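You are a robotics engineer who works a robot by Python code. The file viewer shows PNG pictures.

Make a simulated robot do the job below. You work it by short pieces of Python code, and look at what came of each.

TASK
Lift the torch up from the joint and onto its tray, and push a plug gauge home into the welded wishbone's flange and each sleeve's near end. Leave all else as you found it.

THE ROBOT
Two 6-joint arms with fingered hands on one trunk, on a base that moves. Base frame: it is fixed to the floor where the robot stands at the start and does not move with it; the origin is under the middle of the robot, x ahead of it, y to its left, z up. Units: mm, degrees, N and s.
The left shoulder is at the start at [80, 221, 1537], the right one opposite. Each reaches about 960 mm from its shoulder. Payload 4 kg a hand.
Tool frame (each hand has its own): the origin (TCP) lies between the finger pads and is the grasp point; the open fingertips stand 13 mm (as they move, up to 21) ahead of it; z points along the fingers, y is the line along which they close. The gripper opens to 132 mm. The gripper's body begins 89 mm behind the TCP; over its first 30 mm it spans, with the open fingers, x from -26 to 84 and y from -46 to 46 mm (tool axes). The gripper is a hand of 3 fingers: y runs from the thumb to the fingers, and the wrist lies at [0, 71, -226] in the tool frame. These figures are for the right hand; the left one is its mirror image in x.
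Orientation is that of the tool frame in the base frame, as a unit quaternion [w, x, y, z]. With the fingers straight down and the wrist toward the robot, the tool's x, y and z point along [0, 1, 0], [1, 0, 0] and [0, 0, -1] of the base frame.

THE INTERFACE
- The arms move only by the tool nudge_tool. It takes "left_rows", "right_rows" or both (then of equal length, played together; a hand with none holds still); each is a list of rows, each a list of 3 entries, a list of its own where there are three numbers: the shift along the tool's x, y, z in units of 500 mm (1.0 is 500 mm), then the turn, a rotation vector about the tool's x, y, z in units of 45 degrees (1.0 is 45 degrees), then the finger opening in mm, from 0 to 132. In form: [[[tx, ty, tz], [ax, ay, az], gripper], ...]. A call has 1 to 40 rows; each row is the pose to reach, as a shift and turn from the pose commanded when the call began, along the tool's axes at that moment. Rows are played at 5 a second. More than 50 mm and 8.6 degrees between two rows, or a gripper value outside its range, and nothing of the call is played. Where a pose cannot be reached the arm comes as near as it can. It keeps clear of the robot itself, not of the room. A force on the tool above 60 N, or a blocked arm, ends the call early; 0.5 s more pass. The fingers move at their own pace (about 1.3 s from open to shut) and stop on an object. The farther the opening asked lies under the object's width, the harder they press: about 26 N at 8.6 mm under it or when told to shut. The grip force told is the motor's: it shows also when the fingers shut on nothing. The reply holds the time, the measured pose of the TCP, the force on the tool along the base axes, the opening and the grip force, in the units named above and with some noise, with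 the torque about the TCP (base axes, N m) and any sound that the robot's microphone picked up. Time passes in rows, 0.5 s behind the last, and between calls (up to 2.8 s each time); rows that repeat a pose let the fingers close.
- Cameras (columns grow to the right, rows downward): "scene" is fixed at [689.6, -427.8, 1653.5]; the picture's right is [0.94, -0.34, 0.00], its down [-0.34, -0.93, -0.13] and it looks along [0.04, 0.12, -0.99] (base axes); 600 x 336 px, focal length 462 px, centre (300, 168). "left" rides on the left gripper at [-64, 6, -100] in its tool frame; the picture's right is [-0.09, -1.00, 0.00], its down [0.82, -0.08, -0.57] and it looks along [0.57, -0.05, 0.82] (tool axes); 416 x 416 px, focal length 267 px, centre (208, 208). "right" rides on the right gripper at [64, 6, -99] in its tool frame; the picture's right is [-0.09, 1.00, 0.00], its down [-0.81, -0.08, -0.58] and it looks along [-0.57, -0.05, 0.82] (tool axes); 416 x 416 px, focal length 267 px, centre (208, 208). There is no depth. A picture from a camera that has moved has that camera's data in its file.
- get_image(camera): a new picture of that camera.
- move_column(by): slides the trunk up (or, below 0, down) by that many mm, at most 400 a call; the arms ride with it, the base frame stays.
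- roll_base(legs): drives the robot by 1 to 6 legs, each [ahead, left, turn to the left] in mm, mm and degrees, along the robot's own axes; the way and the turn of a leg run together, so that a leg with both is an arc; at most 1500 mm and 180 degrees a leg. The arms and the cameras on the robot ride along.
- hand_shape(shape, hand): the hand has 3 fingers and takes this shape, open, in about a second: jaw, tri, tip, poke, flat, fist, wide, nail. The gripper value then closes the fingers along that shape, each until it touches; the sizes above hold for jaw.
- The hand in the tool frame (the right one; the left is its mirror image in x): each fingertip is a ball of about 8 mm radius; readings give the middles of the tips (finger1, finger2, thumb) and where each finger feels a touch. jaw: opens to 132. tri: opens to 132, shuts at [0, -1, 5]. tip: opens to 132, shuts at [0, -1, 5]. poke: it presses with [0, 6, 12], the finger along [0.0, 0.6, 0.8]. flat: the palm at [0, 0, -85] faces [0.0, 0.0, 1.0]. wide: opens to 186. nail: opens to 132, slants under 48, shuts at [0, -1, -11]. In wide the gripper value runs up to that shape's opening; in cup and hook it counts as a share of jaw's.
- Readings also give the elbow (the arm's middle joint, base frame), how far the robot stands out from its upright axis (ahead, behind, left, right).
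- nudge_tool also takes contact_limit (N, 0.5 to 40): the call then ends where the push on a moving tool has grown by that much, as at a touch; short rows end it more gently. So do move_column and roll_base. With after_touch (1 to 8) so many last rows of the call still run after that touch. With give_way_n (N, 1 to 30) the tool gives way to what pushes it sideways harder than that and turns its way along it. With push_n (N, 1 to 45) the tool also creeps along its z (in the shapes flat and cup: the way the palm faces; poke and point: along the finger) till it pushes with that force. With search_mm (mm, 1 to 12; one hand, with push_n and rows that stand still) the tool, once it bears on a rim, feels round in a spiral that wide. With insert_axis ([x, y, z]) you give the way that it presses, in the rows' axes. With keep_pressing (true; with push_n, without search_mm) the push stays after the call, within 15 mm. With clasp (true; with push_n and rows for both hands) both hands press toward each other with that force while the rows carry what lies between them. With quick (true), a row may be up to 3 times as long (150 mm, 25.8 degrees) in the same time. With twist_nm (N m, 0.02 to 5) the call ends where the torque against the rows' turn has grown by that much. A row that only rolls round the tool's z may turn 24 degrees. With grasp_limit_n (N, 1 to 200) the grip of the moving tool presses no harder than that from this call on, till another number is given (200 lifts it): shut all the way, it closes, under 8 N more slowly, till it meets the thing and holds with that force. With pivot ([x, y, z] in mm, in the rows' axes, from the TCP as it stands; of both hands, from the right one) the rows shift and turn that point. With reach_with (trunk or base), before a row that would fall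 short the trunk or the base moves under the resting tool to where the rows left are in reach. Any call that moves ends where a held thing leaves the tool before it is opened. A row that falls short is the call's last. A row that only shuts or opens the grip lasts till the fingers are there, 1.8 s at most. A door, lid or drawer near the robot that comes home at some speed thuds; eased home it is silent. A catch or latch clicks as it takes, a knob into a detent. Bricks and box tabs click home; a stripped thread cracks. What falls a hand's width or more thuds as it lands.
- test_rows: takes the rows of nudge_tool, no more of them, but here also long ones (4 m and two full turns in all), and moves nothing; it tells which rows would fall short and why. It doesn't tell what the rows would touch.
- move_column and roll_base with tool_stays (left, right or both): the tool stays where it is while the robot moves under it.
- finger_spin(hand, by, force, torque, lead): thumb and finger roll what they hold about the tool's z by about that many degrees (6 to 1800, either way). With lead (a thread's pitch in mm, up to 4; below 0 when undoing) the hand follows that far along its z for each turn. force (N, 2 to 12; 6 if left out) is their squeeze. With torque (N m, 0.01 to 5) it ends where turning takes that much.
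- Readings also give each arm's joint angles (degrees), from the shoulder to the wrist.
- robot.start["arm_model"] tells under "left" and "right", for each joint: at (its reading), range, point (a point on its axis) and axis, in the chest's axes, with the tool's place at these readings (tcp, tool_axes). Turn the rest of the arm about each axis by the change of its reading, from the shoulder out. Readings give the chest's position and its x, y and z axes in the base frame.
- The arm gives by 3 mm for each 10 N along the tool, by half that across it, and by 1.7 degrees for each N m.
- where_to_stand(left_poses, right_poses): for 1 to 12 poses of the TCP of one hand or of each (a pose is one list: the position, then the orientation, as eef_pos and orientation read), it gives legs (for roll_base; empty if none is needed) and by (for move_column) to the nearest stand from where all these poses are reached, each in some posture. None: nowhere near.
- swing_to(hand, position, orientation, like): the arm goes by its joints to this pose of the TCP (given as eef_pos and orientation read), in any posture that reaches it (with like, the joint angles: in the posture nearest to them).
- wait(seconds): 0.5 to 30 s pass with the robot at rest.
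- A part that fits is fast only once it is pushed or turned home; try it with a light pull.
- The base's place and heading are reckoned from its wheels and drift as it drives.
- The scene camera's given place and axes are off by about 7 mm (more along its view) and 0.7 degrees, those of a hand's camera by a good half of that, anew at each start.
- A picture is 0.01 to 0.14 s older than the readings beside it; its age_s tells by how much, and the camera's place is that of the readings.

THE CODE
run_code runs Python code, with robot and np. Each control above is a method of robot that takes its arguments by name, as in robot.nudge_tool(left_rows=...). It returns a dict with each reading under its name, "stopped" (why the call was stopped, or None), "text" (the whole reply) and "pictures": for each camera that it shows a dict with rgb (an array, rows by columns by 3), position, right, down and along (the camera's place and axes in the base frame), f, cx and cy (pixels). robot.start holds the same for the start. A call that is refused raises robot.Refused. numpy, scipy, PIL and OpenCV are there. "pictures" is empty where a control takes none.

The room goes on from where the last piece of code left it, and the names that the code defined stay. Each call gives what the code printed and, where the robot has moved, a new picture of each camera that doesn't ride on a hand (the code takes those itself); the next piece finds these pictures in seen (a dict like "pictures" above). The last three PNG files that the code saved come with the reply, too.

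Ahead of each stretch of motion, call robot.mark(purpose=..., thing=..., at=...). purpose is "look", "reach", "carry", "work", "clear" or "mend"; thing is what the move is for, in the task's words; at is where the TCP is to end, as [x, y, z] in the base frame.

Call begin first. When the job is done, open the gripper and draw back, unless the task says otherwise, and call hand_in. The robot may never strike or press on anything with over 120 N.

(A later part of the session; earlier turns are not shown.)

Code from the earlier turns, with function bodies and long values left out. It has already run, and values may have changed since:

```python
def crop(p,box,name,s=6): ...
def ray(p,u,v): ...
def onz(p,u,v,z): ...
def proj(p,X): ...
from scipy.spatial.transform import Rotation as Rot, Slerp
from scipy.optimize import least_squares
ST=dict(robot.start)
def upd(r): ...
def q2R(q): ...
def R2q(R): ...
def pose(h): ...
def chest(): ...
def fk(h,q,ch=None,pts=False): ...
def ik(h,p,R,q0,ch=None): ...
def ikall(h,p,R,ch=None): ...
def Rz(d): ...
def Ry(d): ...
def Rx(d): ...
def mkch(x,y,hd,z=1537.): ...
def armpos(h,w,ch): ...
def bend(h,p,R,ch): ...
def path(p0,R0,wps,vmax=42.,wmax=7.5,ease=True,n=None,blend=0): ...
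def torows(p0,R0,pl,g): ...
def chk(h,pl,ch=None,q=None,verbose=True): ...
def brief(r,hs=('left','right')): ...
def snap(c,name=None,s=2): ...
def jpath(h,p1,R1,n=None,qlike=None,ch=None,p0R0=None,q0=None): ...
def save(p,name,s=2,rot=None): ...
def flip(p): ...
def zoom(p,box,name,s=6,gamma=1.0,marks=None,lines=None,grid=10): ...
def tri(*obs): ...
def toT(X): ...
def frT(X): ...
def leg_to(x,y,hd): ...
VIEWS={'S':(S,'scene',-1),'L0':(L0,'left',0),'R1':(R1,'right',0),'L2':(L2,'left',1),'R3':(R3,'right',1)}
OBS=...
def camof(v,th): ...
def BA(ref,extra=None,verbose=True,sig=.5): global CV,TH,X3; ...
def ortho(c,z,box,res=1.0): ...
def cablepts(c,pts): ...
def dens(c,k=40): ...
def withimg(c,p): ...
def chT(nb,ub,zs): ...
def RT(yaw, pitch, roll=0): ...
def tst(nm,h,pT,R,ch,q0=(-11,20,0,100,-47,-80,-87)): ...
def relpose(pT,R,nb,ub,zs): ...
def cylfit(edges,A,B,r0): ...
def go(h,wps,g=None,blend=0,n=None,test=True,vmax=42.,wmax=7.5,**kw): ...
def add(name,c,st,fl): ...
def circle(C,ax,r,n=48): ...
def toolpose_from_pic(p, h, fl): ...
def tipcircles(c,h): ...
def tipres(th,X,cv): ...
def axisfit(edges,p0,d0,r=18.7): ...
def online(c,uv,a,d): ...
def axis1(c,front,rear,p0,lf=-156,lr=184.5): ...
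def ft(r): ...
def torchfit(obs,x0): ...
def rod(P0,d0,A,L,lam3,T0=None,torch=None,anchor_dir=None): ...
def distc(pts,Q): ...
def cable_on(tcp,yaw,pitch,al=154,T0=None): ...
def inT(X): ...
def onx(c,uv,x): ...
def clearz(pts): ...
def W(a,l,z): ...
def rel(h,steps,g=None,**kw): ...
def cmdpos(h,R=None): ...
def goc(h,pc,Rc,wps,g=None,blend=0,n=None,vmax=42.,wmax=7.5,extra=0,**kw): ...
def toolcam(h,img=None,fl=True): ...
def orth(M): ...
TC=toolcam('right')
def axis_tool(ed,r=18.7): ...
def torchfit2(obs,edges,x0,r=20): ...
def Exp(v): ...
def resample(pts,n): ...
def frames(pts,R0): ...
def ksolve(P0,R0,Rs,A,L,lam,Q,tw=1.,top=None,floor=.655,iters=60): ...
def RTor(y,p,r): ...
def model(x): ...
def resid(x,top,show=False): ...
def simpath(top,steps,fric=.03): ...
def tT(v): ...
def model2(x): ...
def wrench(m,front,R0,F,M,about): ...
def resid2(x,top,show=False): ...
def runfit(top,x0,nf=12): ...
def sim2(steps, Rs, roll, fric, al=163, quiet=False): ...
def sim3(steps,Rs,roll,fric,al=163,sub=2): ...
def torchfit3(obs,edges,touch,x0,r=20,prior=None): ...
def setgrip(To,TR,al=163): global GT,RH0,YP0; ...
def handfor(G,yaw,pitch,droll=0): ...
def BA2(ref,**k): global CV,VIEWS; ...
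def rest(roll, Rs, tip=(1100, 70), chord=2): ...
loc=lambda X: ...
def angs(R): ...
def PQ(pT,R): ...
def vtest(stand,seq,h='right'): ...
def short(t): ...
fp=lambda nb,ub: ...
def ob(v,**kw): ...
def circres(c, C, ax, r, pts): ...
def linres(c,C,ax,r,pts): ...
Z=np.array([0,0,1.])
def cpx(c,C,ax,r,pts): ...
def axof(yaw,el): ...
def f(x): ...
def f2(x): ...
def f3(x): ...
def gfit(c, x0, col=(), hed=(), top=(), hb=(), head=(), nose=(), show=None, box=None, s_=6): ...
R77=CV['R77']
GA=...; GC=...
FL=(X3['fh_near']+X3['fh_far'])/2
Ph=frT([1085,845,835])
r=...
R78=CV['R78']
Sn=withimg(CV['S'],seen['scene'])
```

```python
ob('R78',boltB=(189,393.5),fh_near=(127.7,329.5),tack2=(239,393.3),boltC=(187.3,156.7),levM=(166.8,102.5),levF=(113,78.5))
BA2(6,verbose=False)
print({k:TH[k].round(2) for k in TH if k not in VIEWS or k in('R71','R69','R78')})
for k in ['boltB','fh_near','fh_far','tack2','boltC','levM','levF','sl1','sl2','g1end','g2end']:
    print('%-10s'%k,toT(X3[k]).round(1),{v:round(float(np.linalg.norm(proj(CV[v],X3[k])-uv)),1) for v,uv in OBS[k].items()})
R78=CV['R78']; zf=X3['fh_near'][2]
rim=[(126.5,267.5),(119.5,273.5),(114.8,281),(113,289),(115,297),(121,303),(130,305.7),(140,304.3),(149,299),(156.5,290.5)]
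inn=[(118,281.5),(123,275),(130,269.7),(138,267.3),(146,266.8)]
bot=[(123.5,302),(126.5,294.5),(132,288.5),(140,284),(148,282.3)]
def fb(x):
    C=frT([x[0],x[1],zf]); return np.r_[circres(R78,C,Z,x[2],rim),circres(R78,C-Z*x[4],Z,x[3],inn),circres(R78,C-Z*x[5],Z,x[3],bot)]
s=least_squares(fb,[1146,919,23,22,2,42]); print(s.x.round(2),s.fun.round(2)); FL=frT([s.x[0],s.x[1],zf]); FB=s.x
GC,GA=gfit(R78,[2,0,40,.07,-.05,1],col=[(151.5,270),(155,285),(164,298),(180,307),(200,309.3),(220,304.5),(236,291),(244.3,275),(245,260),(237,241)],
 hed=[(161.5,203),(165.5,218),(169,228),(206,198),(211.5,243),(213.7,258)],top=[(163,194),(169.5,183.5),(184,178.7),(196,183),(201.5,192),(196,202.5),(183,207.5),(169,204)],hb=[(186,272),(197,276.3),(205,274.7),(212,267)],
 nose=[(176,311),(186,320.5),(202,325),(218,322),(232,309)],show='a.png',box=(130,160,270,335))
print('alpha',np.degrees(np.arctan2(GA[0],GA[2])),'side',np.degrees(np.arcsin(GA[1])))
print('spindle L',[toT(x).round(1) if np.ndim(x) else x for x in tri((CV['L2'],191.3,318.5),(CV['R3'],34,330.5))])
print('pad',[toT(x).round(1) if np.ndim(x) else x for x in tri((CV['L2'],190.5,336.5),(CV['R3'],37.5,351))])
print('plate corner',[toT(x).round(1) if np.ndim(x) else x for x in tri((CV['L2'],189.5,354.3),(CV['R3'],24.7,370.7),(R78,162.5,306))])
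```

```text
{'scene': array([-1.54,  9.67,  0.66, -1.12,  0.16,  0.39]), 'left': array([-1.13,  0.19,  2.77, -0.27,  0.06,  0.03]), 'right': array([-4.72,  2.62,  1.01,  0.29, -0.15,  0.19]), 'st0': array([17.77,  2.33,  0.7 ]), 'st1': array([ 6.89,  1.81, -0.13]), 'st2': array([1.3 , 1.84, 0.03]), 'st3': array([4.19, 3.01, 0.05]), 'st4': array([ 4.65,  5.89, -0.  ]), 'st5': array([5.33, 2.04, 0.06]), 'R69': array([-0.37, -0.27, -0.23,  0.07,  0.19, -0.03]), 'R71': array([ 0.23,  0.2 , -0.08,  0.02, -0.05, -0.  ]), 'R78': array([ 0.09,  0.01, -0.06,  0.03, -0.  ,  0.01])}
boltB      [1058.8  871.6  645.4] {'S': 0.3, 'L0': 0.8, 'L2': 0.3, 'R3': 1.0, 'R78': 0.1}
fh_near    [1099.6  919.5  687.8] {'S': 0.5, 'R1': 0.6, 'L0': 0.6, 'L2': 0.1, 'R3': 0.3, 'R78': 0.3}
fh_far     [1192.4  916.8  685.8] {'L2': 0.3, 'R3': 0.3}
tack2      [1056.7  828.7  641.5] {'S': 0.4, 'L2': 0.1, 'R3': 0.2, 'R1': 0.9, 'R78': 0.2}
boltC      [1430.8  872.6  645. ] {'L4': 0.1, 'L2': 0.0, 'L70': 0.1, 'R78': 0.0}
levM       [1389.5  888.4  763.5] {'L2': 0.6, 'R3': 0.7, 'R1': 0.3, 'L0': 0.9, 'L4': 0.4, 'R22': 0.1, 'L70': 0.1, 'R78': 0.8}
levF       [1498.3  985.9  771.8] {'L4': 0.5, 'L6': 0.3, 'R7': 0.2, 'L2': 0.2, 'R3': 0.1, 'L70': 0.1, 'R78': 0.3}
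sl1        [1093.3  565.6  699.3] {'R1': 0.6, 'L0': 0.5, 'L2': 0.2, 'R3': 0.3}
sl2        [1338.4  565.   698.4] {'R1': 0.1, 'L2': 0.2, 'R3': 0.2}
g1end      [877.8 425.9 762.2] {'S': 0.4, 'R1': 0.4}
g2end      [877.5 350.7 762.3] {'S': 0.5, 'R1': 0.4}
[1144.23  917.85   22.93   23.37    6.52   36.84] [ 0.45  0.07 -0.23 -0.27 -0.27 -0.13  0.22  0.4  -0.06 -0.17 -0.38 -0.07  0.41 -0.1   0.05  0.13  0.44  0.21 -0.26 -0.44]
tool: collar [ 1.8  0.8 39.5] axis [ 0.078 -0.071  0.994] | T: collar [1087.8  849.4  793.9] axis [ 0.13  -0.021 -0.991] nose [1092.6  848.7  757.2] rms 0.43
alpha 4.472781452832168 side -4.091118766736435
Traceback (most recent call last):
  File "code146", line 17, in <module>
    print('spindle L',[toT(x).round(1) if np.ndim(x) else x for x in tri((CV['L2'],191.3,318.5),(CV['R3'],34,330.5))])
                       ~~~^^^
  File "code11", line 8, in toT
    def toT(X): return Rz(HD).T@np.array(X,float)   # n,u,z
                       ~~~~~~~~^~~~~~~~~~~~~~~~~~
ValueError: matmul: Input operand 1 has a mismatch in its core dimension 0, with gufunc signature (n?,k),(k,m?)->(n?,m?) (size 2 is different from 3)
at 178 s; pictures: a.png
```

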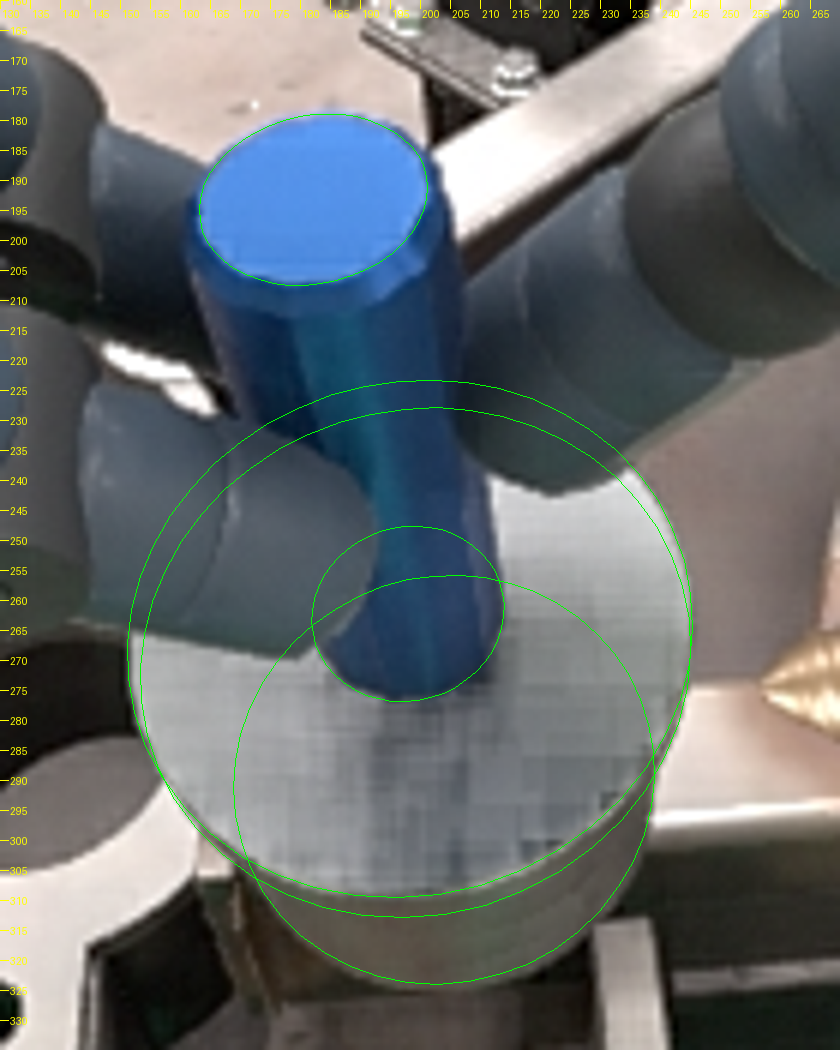

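```python
for nm,o in [('spindle L',[(CV['L2'],191.3,318.5),(CV['R3'],34,330.5)]),('pad',[(CV['L2'],190.5,336.5),(CV['R3'],37.5,351)]),('plate corner',[(CV['L2'],189.5,354.3),(CV['R3'],24.7,370.7),(R78,162.5,306)])]:
    X,e=tri(*o)[:2]; print(nm,toT(X).round(1),np.round(e,1))
def align(R,axis_tool,target):
    v=R@axis_tool; w=np.cross(v,target); return Rot.from_rotvec(w/np.linalg.norm(w)*np.arccos(np.clip(v@target,-1,1))).as_matrix()@R
for y in (0,10,20,-10):
    Rf=align(RT(y,4,4),GA,-Z); print(y,angs(Rf))
    for zn in (745,700,656):
        Pn=np.array([FL[0],FL[1],zn])-Rf@(GC+37*GA); tst(str(zn),'right',toT(Pn),Rf,chest())
    for nm,X in [('tip',[.7,-10.7,2.5]),('dip',[0,-24,-14]),('pip',[0,-42,-45])]: print('   thumb',nm,toT(Pn+Rf@np.array(X)).round(1))
```

```text
spindle L [1152.2  879.2  784.1] [2.7 2.7]
pad [1145.7  879.4  732.9] [0.1 0.1]
plate corner [1097.5  882.5  727. ] [0.2 0.6 0.8]
0 [0.  4.5 4.1]
745        [ -26.   12.    0.   95.  -38. -115.  -76.] err 0 elbow [820. 822. 990.]
700        [ -26.   11.    0.   88.  -36. -109.  -72.] err 0 elbow [816. 819. 989.]
656        [ -26.   11.    0.   81.  -35. -103.  -67.] err 0 elbow [816. 820. 989.]
   thumb tip [1142.4  903.8  729.1]
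   thumb dip [1141.8  889.3  744.6]
   thumb pip [1139.4  869.2  774.1]
10 [10.   4.5  4.1]
745        [ -26.   10.    0.   96.  -38. -109.  -85.] err 0 elbow [812. 818. 987.]
700        [ -26.   10.    0.   90.  -37. -104.  -80.] err 0 elbow [807. 815. 986.]
656        [-26.  10.   0.  83. -36. -98. -76.] err 0 elbow [808. 816. 986.]
   thumb tip [1144.9  903.7  729.1]
   thumb dip [1146.8  889.4  744.6]
   thumb pip [1147.9  869.1  774.1]
20 [20.   4.5  4.1]
745        [ -26.    9.    0.   98.  -37. -104.  -93.] err 0 elbow [804. 813. 985.]
700        [-26.   8.   0.  92. -36. -98. -89.] err 0 elbow [799. 811. 983.]
656        [-26.   8.   0.  85. -36. -92. -84.] err 0 elbow [799. 811. 983.]
   thumb tip [1147.3  904.   729.1]
   thumb dip [1151.7  890.2  744.6]
   thumb pip [1156.4  870.5  774.1]
-10 [-10.    4.5   4.1]
745        [ -25.   12.    0.   92.  -35. -115.  -67.] err 24 elbow [821. 819. 990.]
700        [ -26.   13.    0.   86.  -34. -114.  -63.] err 0 elbow [824. 823. 991.]
656        [ -26.   13.    0.   79.  -33. -108.  -58.] err 0 elbow [825. 823. 992.]
   thumb tip [1140.   904.3  729.1]
   thumb dip [1136.9  890.2  744.6]
   thumb pip [1131.   870.8  774.1]
at 178 s; pictures: none, as the robot has not moved
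```

```python
SP=frT([1147,879,765]); ims=[]
for k in CV:
    c=CV[k]; uv=proj(c,SP); d=SP-np.array(c['position']); H,W=c['rgb'].shape[:2]
    if d@np.array(c['along'])>0 and -10<uv[0]<W+10 and -10<uv[1]<H+10: print(k,uv.round(),np.linalg.norm(d).round(),toT(np.array(c['position'])).round())
arm=[frT([1146,879,z]) for z in (727,790)]
def crop(k,w,name,s):
    uv=proj(CV[k],frT([1175,900,750])); b=[int(uv[0]-w),int(uv[1]-w),int(uv[0]+w),int(uv[1]+w)]
    zoom(CV[k],tuple(b),name,s=s,gamma=.7,grid=5,lines=[arm,circle(FL,Z,23.3)])
crop('L2',42,'a.png',12); crop('R3',42,'b.png',12); crop('R1',32,'c.png',15)
```

```text
L0 [316. 252.] 1203.0 [ 110.  485. 1228.]
R1 [228. 247.] 1070.0 [ 453.  210. 1230.]
L2 [191. 325.] 715.0 [ 604.  909. 1229.]
R3 [ 35. 340.] 821.0 [ 607.  473. 1232.]
R30 [ 87. 201.] 329.0 [1149.  640.  992.]
R32 [ 44. 375.] 323.0 [1162.  654.  996.]
R36 [ 19. 307.] 822.0 [1165.  200. 1228.]
R78 [162. 224.] 214.0 [1001.  841.  917.]
at 178 s; pictures: a.png, b.png, c.png
```

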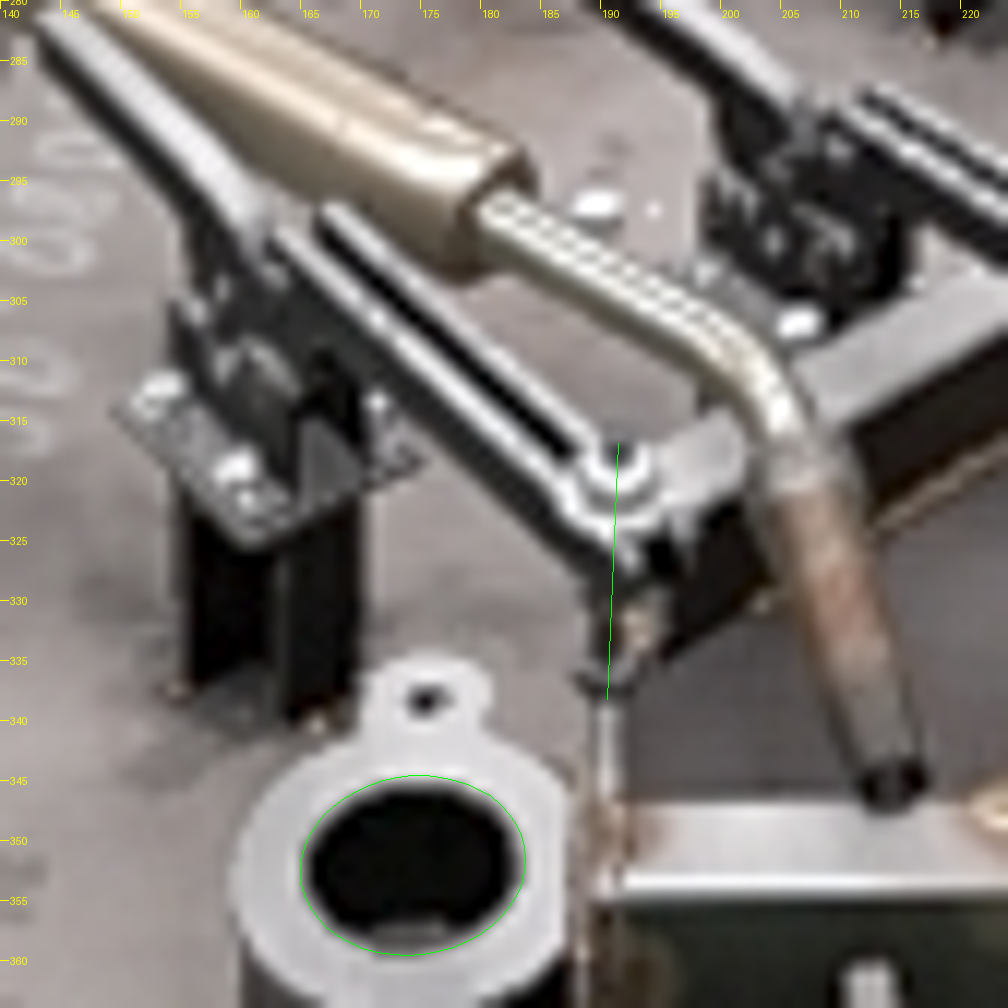

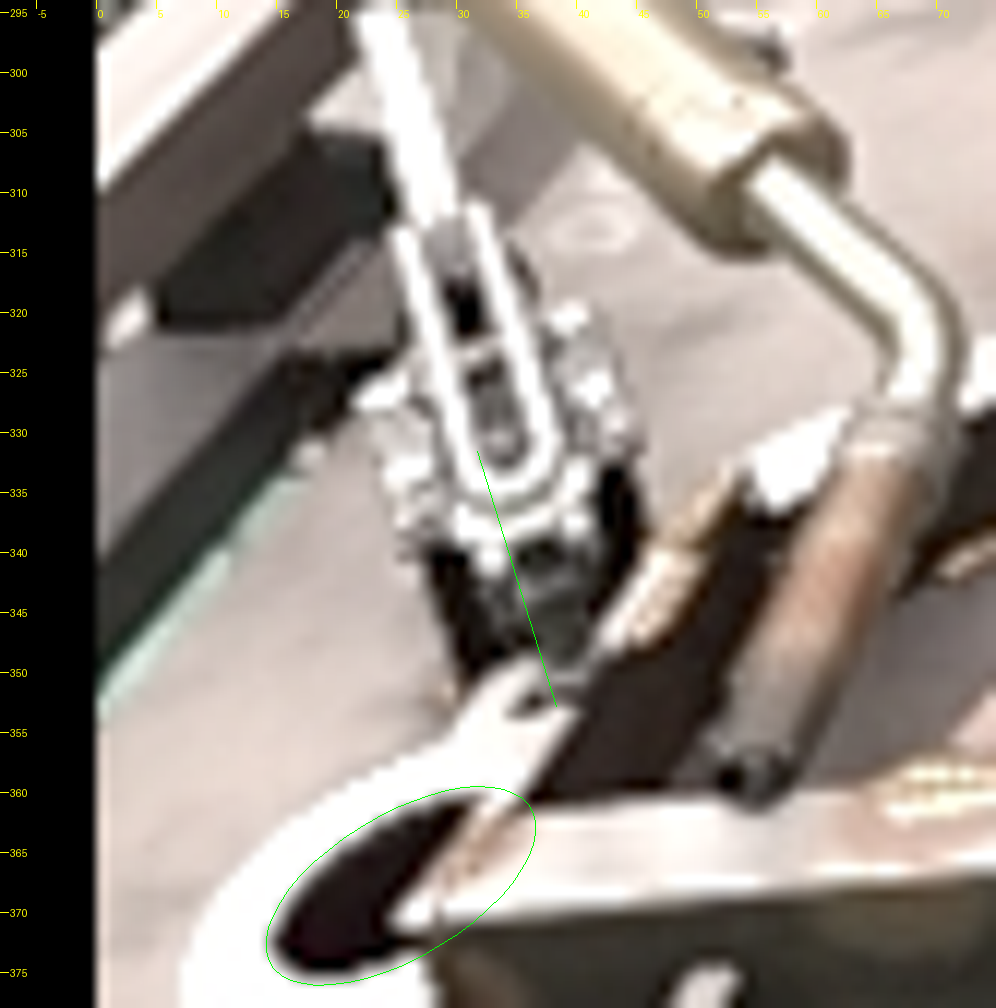

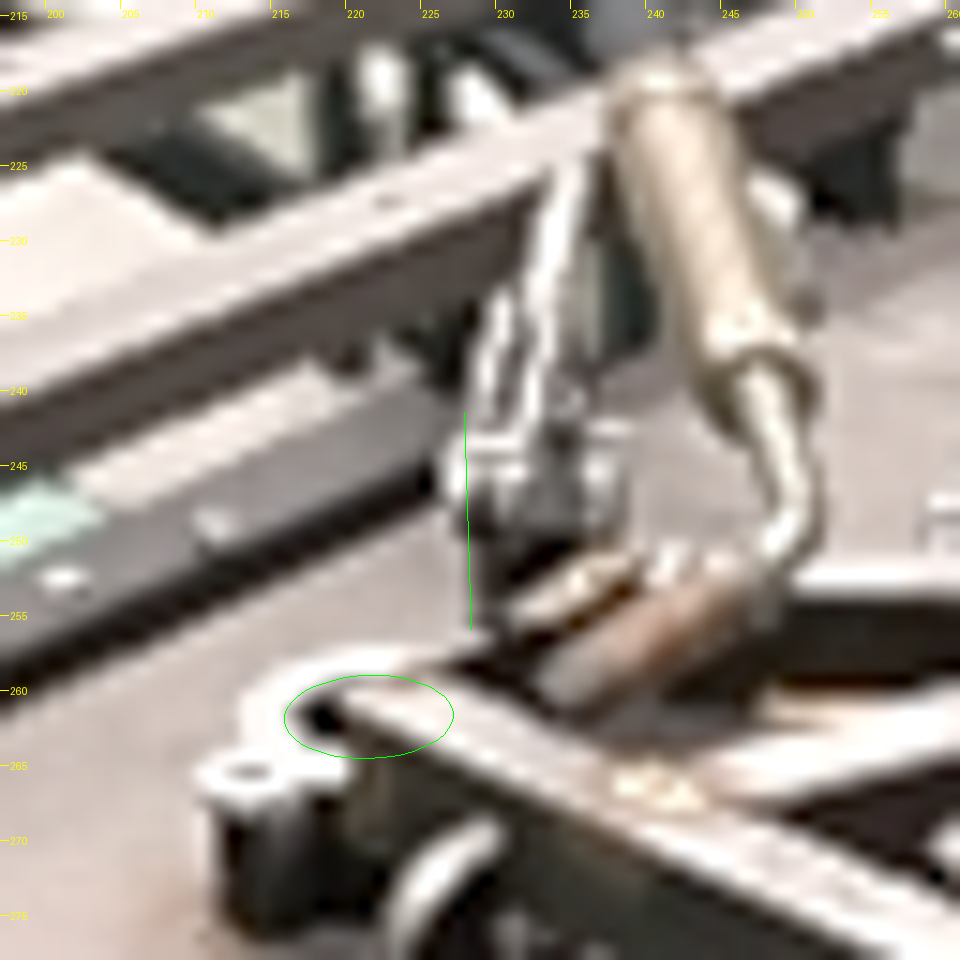

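```python
L2,R3,R1_=CV['L2'],CV['R3'],CV['R1']
for nm,o in [('spindle top',[(L2,191.2,317.8),(R3,33.7,331),(R1_,230,242)]),('pad',[(L2,190.5,336.5),(R3,39,352),(R1_,230,256)]),('arm far L',[(L2,163.3,299.7),(R3,25.3,313.3),(R1_,230.5,233.7)]),('arm far R',[(L2,167.3,297.5),(R3,31.5,311.3)]),('arm near L',[(L2,192.3,326.8),(R3,32.7,341.3)]),('arm near R',[(L2,196.5,324),(R3,40,338.7)])]:
    X,e=tri(*o)[:2]; print(nm,toT(X).round(1),np.round(e,1))
zoom(CV['R32'],(0,300,130,416),'a.png',s=8,gamma=.7,grid=5,lines=[arm,circle(FL,Z,23.3)])
zoom(CV['R36'],(0,275,70,345),'b.png',s=13,gamma=.7,grid=5,lines=[arm,circle(FL,Z,23.3)])
zoom(CV['L0'],(290,220,345,280),'c.png',s=15,gamma=.7,grid=5,lines=[arm,circle(FL,Z,23.3)])
```

```text
spindle top [1154.9  879.5  783.4] [2.3 1.6 2.4]
pad [1153.1  879.4  724.5] [1.1 2.3 1.6]
arm far L [1240.8  953.4  771.9] [1.  0.9 0.2]
arm far R [1251.7  943.3  769.9] [0. 0.]
arm near L [1136.5  876.7  770. ] [0.4 0.4]
arm near R [1147.2  866.1  767.6] [0.6 0.6]
at 178 s; pictures: a.png, b.png, c.png
```

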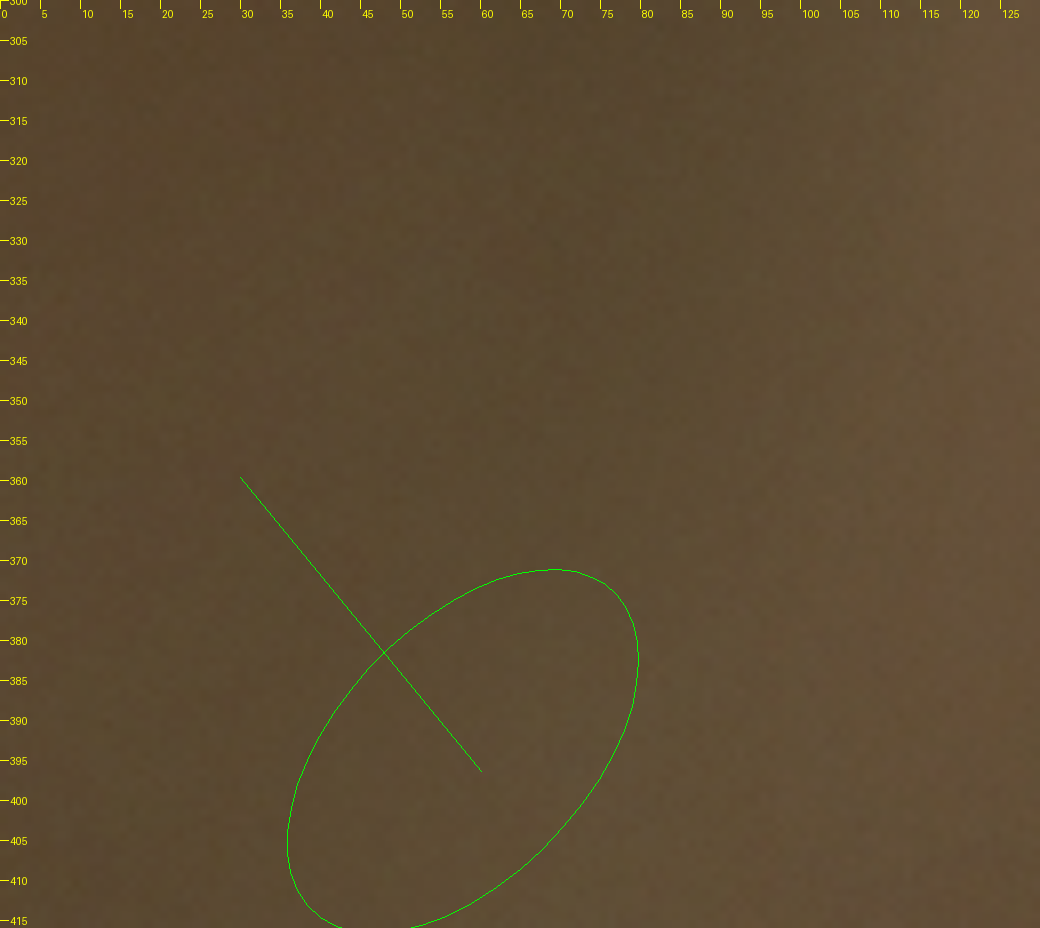

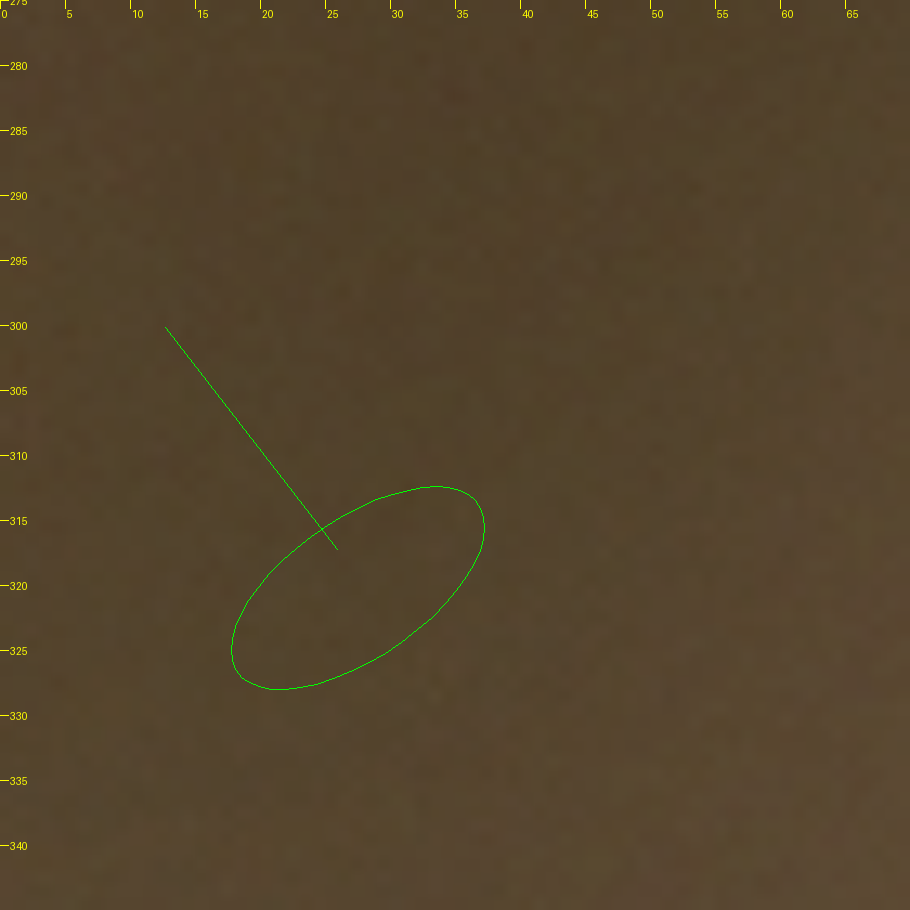

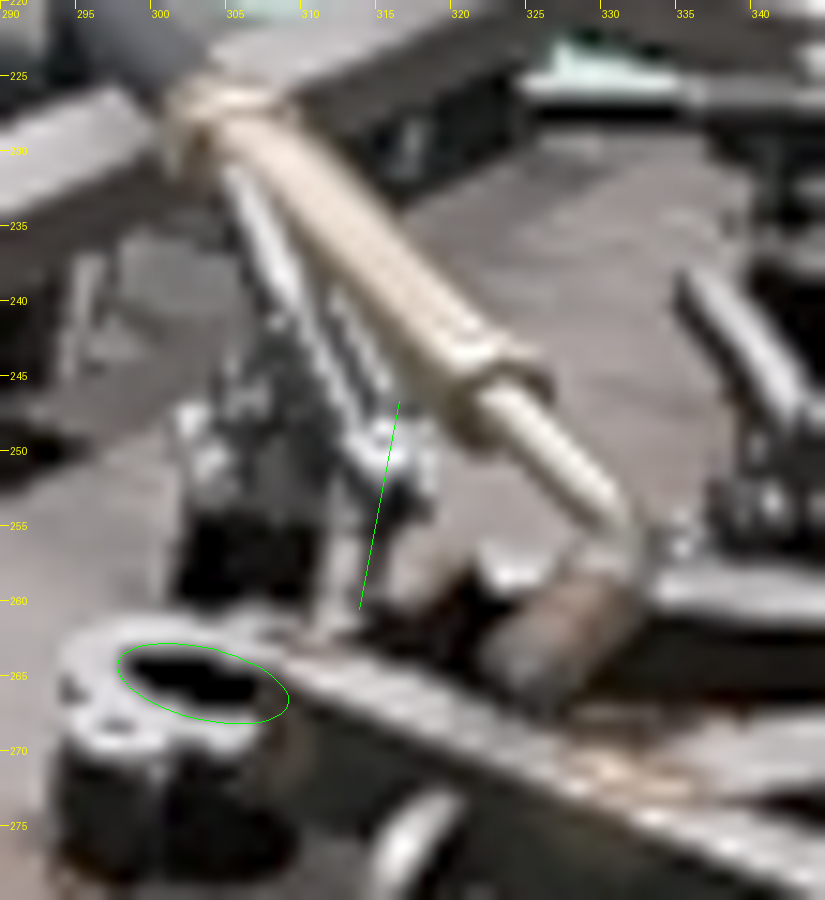

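```python
pp,RR=pose('right')
def ontoolx(c,uv,x):
    o,d=ray(c,*uv); o=RR.T@(o-pp); d=RR.T@d; return o+d*(x-o[0])/d[0]
for nm,uv,x in [('f1 DIP',(123.5,257),21),('f1 PIP',(38,217),23),('f2 DIP',(127,204),-3),('th PIP',(343,168),11),('th DIP',(250,202),4),('f1 DIP edge',(99,258),21),('f1 PIP edge',(73,215),23),('th PIP edge',(377,165),11)]:
    print(nm,ontoolx(R78,uv,x).round(1))
def handpts(op=12):
    e=(op-12)/2; S_=[]
    def chain(P,rs):
        for (A,ra),(B,rb) in zip(zip(P,rs),zip(P[1:],rs[1:])):
            for t in np.linspace(0,1,8): S_.append([*(np.array(A)+(np.array(B)-np.array(A))*t),ra+(rb-ra)*t])
    for x in (12,-12): chain([[x,11.5+e,4.4],[x,27+.95*e,-11],[x,46+.75*e,-40],[x,35,-89]],[8,9.5,11.5,13])
    chain([[0,-11-e,2.5],[0,-25-.95*e,-14],[0,-43-.75*e,-43],[0,-35,-89]],[8,9.5,11.5,13])
    return np.array(S_)
def boxd(P,c,R,h):
    q=np.abs((P-c)@R)-h; return np.linalg.norm(np.maximum(q,0),axis=1)+np.minimum(q.max(1),0)
def cyld(P,c,r,z0,z1):
    q=np.c_[np.linalg.norm(P[:,:2]-c,axis=1)-r,np.abs(P[:,2]-(z0+z1)/2)-(z1-z0)/2]; return np.linalg.norm(np.maximum(q,0),axis=1)+np.minimum(q.max(1),0)
def obsL(P):
    return np.min([boxd(P,np.array([1194,909.9,761]),Rz(36.3),np.array([66,10,10])),cyld(P,[1153,879],11,748,774),cyld(P,[1153,879],7,725,787),boxd(P,np.array([1145,860,700]),np.eye(3),np.array([48,22.5,27]))],axis=0)
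def clear(p,R,op=12,ob_=None):
    H=handpts(op); P=np.array([toT(p+R@h[:3]) for h in H]); d=(ob_ or obsL)(P)-H[:,3]; return d[:48].min(),d[48:].min()
for y in (-25,-30,-35,-40,-45,-50):
    Rf=align(RT(y,4,4),GA,-Z); out=[]
    for zn in (695,680,665,656):
        Pn=np.array([FL[0],FL[1],zn])-Rf@(GC+37*GA); out.append(np.round(clear(Pn,Rf)))
    print(y,[o.tolist() for o in out],'open',np.round(clear(Pn,Rf,30)))
b_=toT(np.array([*ST['robot x, y, heading'][:2],0]))
for st in [(b_[0],b_[1],1480),(b_[0],b_[1],1520),(b_[0],1150,1450),(b_[0],1250,1400),(b_[0],1350,1349)]:
    c_=chT(*st); Rf=align(RT(-36,4,4),GA,-Z); print(st)
    for zn in (745,700,656):
        Pn=np.array([FL[0],FL[1],zn])-Rf@(GC+37*GA); tst(str(zn),'right',toT(Pn),Rf,c_)
```

```text
f1 DIP [ 21.   26.  -14.4]
f1 PIP [ 23.   38.6 -44.5]
f2 DIP [ -3.   27.1 -12.2]
th PIP [ 11.  -44.2 -40.3]
th DIP [  4.  -20.6 -16.8]
f1 DIP edge [ 21.   33.9 -15.3]
f1 PIP edge [ 23.   30.4 -44.1]
th PIP edge [ 11.  -54.6 -40.5]
-25 [[12.0, 8.0], [12.0, 3.0], [15.0, 1.0], [18.0, 1.0]] open [22.  1.]
-30 [[11.0, 10.0], [11.0, 6.0], [14.0, 4.0], [17.0, 4.0]] open [20.  5.]
-35 [[10.0, 12.0], [10.0, 8.0], [13.0, 8.0], [15.0, 8.0]] open [17.  6.]
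-40 [[9.0, 14.0], [9.0, 11.0], [11.0, 11.0], [13.0, 11.0]] open [15.  7.]
-45 [[8.0, 16.0], [8.0, 14.0], [10.0, 14.0], [11.0, 14.0]] open [12.  9.]
-50 [[7.0, 17.0], [7.0, 17.0], [8.0, 17.0], [8.0, 15.0]] open [ 9. 10.]
(np.float64(636.8935055998385), np.float64(993.7893753329973), 1480)
745        [ -24.   17.    0.   65.  -22. -111.  -31.] err 0 elbow [ 854.  834. 1135.]
700        [ -24.   21.    0.   52.  -21. -103.  -27.] err 0 elbow [ 871.  842. 1143.]
656        [-24.  27.   0.  33. -20. -91. -23.] err 0 elbow [ 905.  857. 1164.]
(np.float64(636.8935055998385), np.float64(993.7893753329973), 1520)
745        [ -24.   20.    0.   54.  -21. -104.  -28.] err 0 elbow [ 868.  841. 1182.]
700        [-24.  26.   0.  35. -20. -92. -23.] err 0 elbow [ 900.  855. 1201.]
656        [-24.  35.   0.  12. -21. -77. -18.] err 15 elbow [ 941.  873. 1234.]
(np.float64(636.8935055998385), 1150, 1450)
745        [  -5.   10.    0.   80.  -31. -110.  -53.] err 0 elbow [ 818.  939. 1088.]
700        [  -5.   11.    0.   71.  -29. -103.  -48.] err 0 elbow [ 827.  940. 1090.]
656        [ -5.  14.   0.  60. -29. -96. -44.] err 0 elbow [ 843.  941. 1096.]
(np.float64(636.8935055998385), 1250, 1400)
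745        [   8.   10.    0.   89.  -35. -110.  -69.] err 0 elbow [ 818. 1016. 1038.]
700        [   8.   10.    0.   81.  -34. -104.  -65.] err 0 elbow [ 819. 1016. 1038.]
656        [  8.  11.   0.  72. -33. -97. -60.] err 0 elbow [ 827. 1015. 1040.]
(np.float64(636.8935055998385), 1350, 1349)
745        [  20.   14.    0.   91.  -38. -108.  -84.] err 0 elbow [ 839. 1086.  996.]
700        [  20.   14.    0.   84.  -36. -103.  -79.] err 0 elbow [ 836. 1087.  994.]
656        [ 20.  14.   0.  77. -36. -97. -75.] err 0 elbow [ 837. 1087.  995.]
at 178 s; pictures: none, as the robot has not moved
```

```python
Rf=align(RT(-40,4,4),GA,-Z)
def tcp_for(noseT,R=None):
    R=Rf if R is None else R
    return frT(noseT)-R@(GC+37*GA)
Pw=tcp_for([1112,930,712])
robot.mark(purpose='carry',thing='plug gauge',at=Pw.tolist())
c_=chT(b_[0],b_[1],1478)
for nT in ([1100,905,750],[1112,930,712],[1144,918,700],[1144,918,654]): tst(str(nT),'right',toT(tcp_for(nT)),Rf,c_)
r=upd(robot.move_column(by=128,tool_stays='right')); brief(r,('right',)); print(toT(pose('right')[0]).round(1))
Rm=align(RT(-22,4,4),GA,Ry(0)@frT([0.06,0,-1])/np.linalg.norm([.06,0,1]))
r=go('right',[(tcp_for([1098,922,752],Rm),Rm),(Pw,Rf)],g=0,blend=14,vmax=16,wmax=5.5)
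if r:
    ft(r); add('R79','right',6,True); pp,RR=pose('right'); C=pp+RR@GC; a=RR@GA
    zoom(CV['R79'],(0,0,416,416),'a.png',s=2.6,gamma=.8,grid=20,lines=[circle(C+a*d,a,r_) for d,r_ in [(0,26),(35.5,23),(-57,7.4)]]+[circle(FL,Z,23.3),circle(FL,Z,37),[frT([1153,879,727]),frT([1153,879,786])],[frT([1136.5,876.7,770]),frT([1240.8,953.4,771])]],marks=[X3[k] for k in ['boltB','fh_near','fh_far','tack2','tack1']]+[frT([1097.5,882.5,727])])
```

```text
[1100, 905, 750] [ -24.   10.    0.   76.  -20. -115.  -28.] err 8 elbow [ 809.  815. 1115.]
[1112, 930, 712] [ -27.   15.    0.   62.  -18. -109.  -23.] err 0 elbow [ 839.  834. 1127.]
[1144, 918, 700] [ -24.   21.    0.   52.  -19. -104.  -24.] err 0 elbow [ 873.  842. 1142.]
[1144, 918, 654] [-24.  28.   0.  31. -18. -91. -20.] err 0 elbow [ 910.  858. 1166.]
t 180.8 stopped: None
right [1339.5, -306.3, 831.5] [0.104, 0.412, 0.905, -0.022] F [0.6, -0.4, -5.9] T [0.05, 0.03, -0.04] w 12.4 26.5 q [-23.0, -5.8, 0.0, 94.9, -38.7, -93.0, -65.3]
base [1172.9, 132.5, -50.7] chest [1174.7, 129.1, 1475.8]
  > right_touch: [[7.3, 9.2, 6.3], [-7.9, 9.1, 3.2], [-1.4, -5.4, 2.5]]
[1082.5  846.3  831.5]
t 183.8 stopped: None
right [1419.6, -276.0, 789.4] [0.051, 0.714, 0.699, -0.001] F [0.5, -1.1, -6.1] T [0.02, 0.02, 0.0] w 12.4 26.3 q [-26.9, 14.6, 0.0, 64.4, -17.6, -110.6, -22.9]
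base [1172.9, 132.5, -50.7] chest [1175.6, 128.3, 1476.8]
  > right_touch: [[7.0, 8.6, 4.8], [-7.9, 9.1, 3.7], [-1.1, -5.2, 2.8]]
  > right joints allow a turn about the tool's z of: [200.0, -150.0]
TCP in table frame [1109.5  927.6  789.4] tips [[12.2, 11.6, 4.3], [-11.6, 11.9, 4.3], [0.7, -10.7, 2.5]]
T-frame F [ 1.169 -0.306 -6.1  ] T [-0.003  0.028  0.   ] | tool F [-0.642  0.084  6.185] T [ 0.02  0.02 -0.  ]
pic 79 right [1419.1 -203.9  884.5] [-0.009 -0.631 -0.776]
at 184 s; pictures: scene, a.png
```

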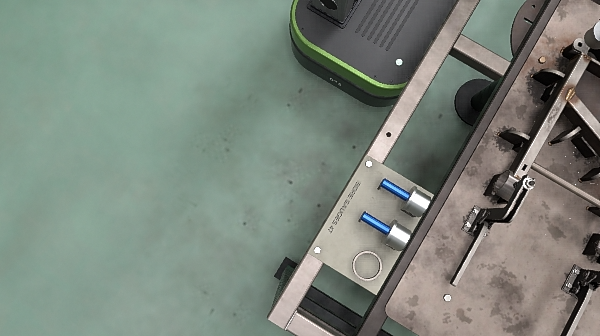

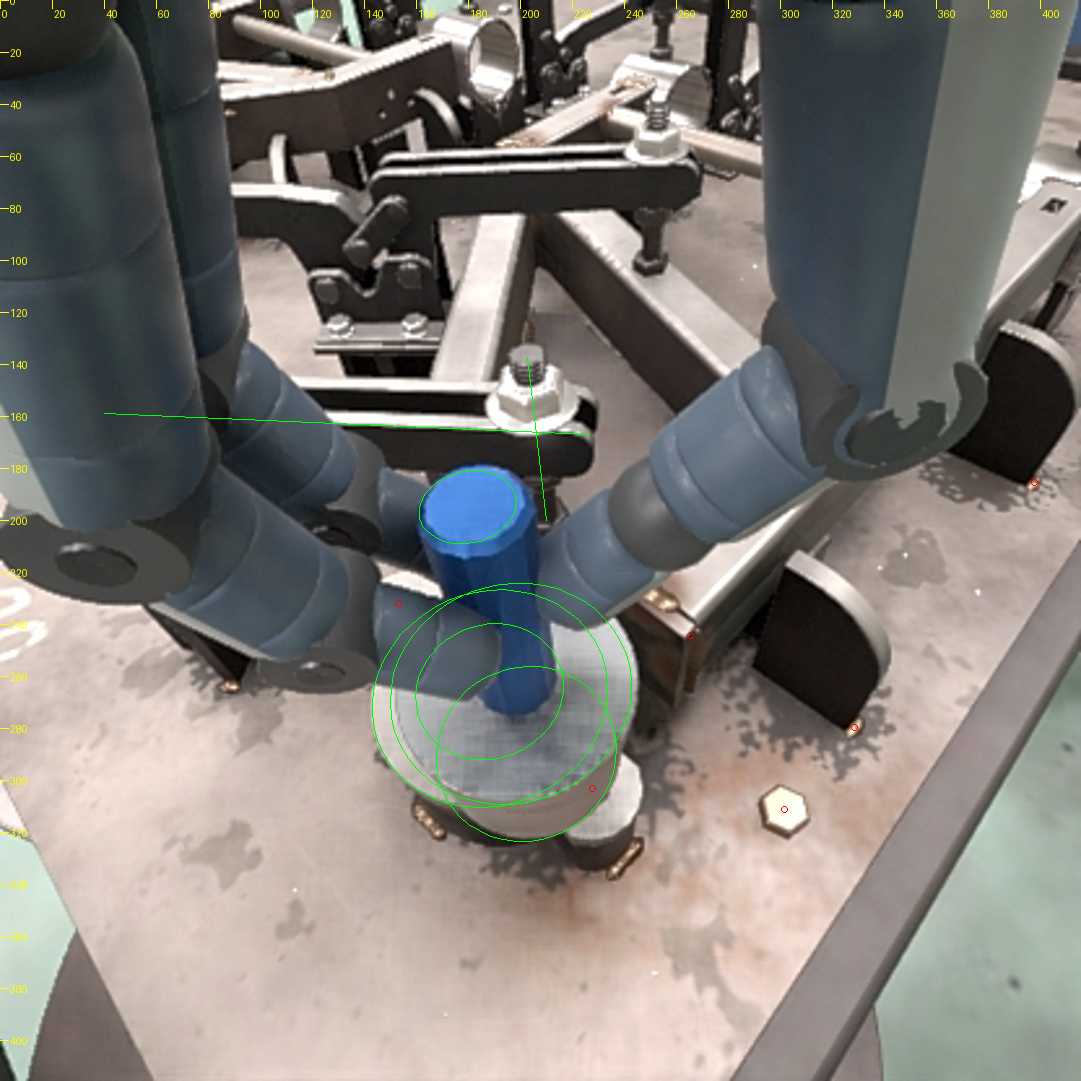

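```python
R79=CV['R79']
zoom(R79,(130,160,350,350),'b.png',s=6,gamma=.9,grid=5,lines=[circle(FL,Z,37)])
ob('R79',boltB=(301.7,311),tack2=(328.7,280),tack1=(397.3,186.5),slot=(405,79.3),pcorner=(267,244),spinL=(202.7,136),spinM=(253,41))
OBS['spinM'].pop('R79'); ob('R78',pcorner=(162.5,306)); ob('L2',pcorner=(189.5,354.3)); ob('R3',pcorner=(24.7,370.7)); OBS.pop('spinL')
BA2(6,verbose=False)
print({k:TH[k].round(2) for k in TH if k in('right','R79','R78')})
for k in ['boltB','fh_near','fh_far','tack2','tack1','slot','pcorner','sl1','sl2']:
    print('%-10s'%k,toT(X3[k]).round(1),{v:round(float(np.linalg.norm(proj(CV[v],X3[k])-uv)),1) for v,uv in OBS[k].items()})
R78=CV['R78'];R79=CV['R79']; zf=X3['fh_near'][2]
s=least_squares(fb,FB); print(s.x.round(2)); FL=frT([s.x[0],s.x[1],zf]); FB=s.x
print('outer rim R79',circres(R79,FL,Z,0,[(143.5,278),(146,290),(152,299.5),(160,305.5),(172,310)]).round(1))
print('outer rim R78',circres(R78,FL,Z,0,[(110,266.5),(101,280),(98.5,293),(102,307),(110,315),(150,314.5),(160,308)]).round(1))
```

```text
{'right': array([-4.58,  2.53,  0.83,  0.27, -0.18,  0.17]), 'R78': array([ 0.07,  0.06, -0.15,  0.02,  0.  ,  0.01]), 'R79': array([ 0.03, -0.03,  0.16, -0.03,  0.03,  0.01])}
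boltB      [1058.8  871.4  645.7] {'S': 0.3, 'L0': 0.8, 'L2': 0.4, 'R3': 1.0, 'R78': 0.4, 'R79': 0.4}
fh_near    [1099.4  919.4  688.1] {'S': 0.5, 'R1': 0.6, 'L0': 0.6, 'L2': 0.1, 'R3': 0.3, 'R78': 0.2}
fh_far     [1192.5  916.7  685.8] {'L2': 0.3, 'R3': 0.3}
tack2      [1056.5  828.7  641.7] {'S': 0.4, 'L2': 0.1, 'R3': 0.3, 'R1': 0.9, 'R78': 0.2, 'R79': 0.1}
tack1      [1056.5  673.1  641.7] {'S': 0.2, 'L2': 0.2, 'R3': 0.2, 'R1': 1.2, 'L0': 1.0, 'R79': 0.2}
slot       [1111.4  607.4  725.1] {'S': 0.3, 'R1': 0.1, 'L2': 0.1, 'R3': 0.2, 'L65': 0.5, 'R79': 0.1}
pcorner    [1097.1  882.   727.9] {'R79': 0.2, 'R78': 0.5, 'L2': 0.3, 'R3': 0.4}
sl1        [1093.4  565.6  699.2] {'R1': 0.6, 'L0': 0.5, 'L2': 0.2, 'R3': 0.3}
sl2        [1338.5  564.9  698.3] {'R1': 0.1, 'L2': 0.2, 'R3': 0.2}
[1143.92  917.72   22.9    23.3     6.45   36.73]
outer rim R79 [37.3 38.2 38.6 38.3 37.7]
outer rim R78 [38.  37.2 36.3 36.2 36.1 36.9 37.4]
at 184 s; pictures: b.png
```

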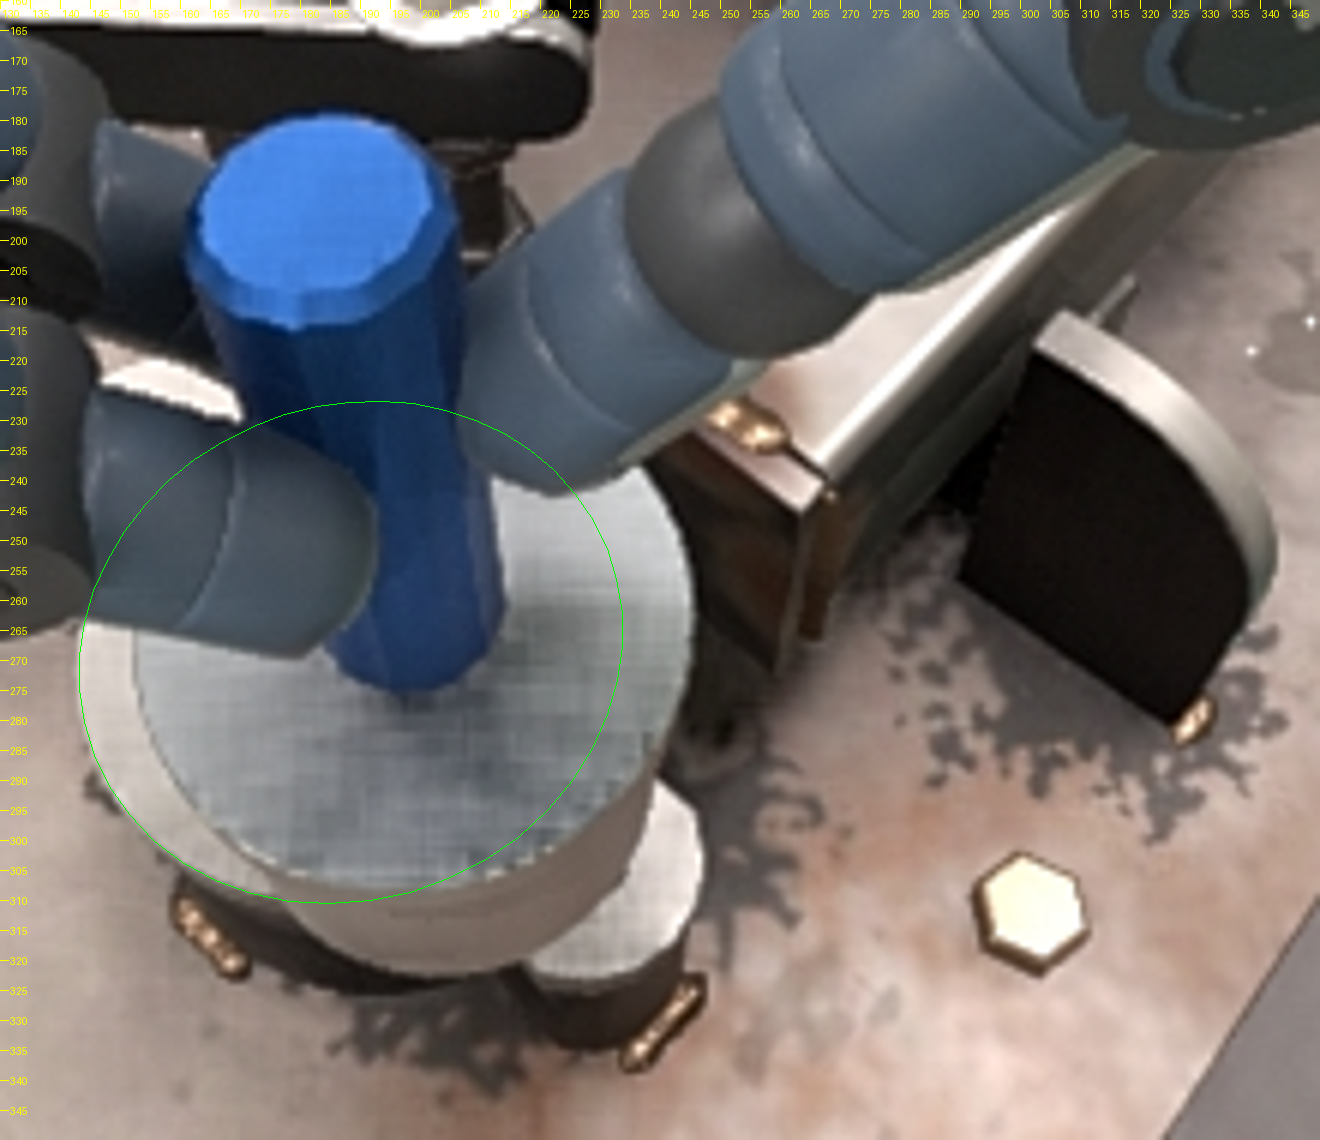

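```python
print('outer rim R79',circres(R79,FL,Z,0,[(143.5,278),(147,289.5),(153,298.5),(161,305),(172,308.7)]).round(1))
GC,GA=gfit(R79,[2,0,40,.07,-.05,1],col=[(152,268),(156,284),(165,297),(180,305.7),(200,308),(220,303.5),(236,290),(244.3,274),(245.3,259),(237.5,240)],
 hed=[(161,203),(165.5,218),(169.5,228),(206.5,198),(212,243),(214,258)],top=[(163,195),(169.5,184),(184,179),(196,183.5),(201.7,192.5),(196,203),(183,208),(169,204.5)],hb=[(186,270.5),(197,275),(205,273.5),(212,266)],
 nose=[(177,310.5),(186,318.5),(202,322.7),(218,319.5),(232,308)],show='a.png',box=(130,160,270,335))
pp,RR=pose('right'); nose=pp+RR@(GC+37*GA); print('shift T',toT(FL-nose).round(1))
print('cmd',toT(cmdpos('right')).round(1),'meas',toT(pp).round(1))
o=np.array(R79['position']); print('cam in tool',(RR.T@(o-pp)).round(1), TC if not callable(TC) else '')
```

```text
outer rim R79 [37.3 37.4 37.6 37.6 36.8]
tool: collar [ 1.7 -0.4 37.3] axis [ 0.06  -0.076  0.995] | T: collar [1111.7  928.7  752.2] axis [ 0.007 -0.011 -1.   ] nose [1111.9  928.3  715.2] rms 0.46
shift T [ 32.  -10.5 -27.1]
cmd [1108.6  927.2  790.2] meas [1109.5  927.6  789.4]
cam in tool [  62.8    0.2 -100.9] {'position': array([  62.844,    0.68 , -101.017]), 'right': array([ 0.094, -0.996,  0.004]), 'down': array([0.815, 0.079, 0.575]), 'along': array([-0.572, -0.051,  0.818]), 'f': 267.2, 'cx': 208.0, 'cy': 208.0, 'rgb': None}
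at 184 s; pictures: scene, a.png
```

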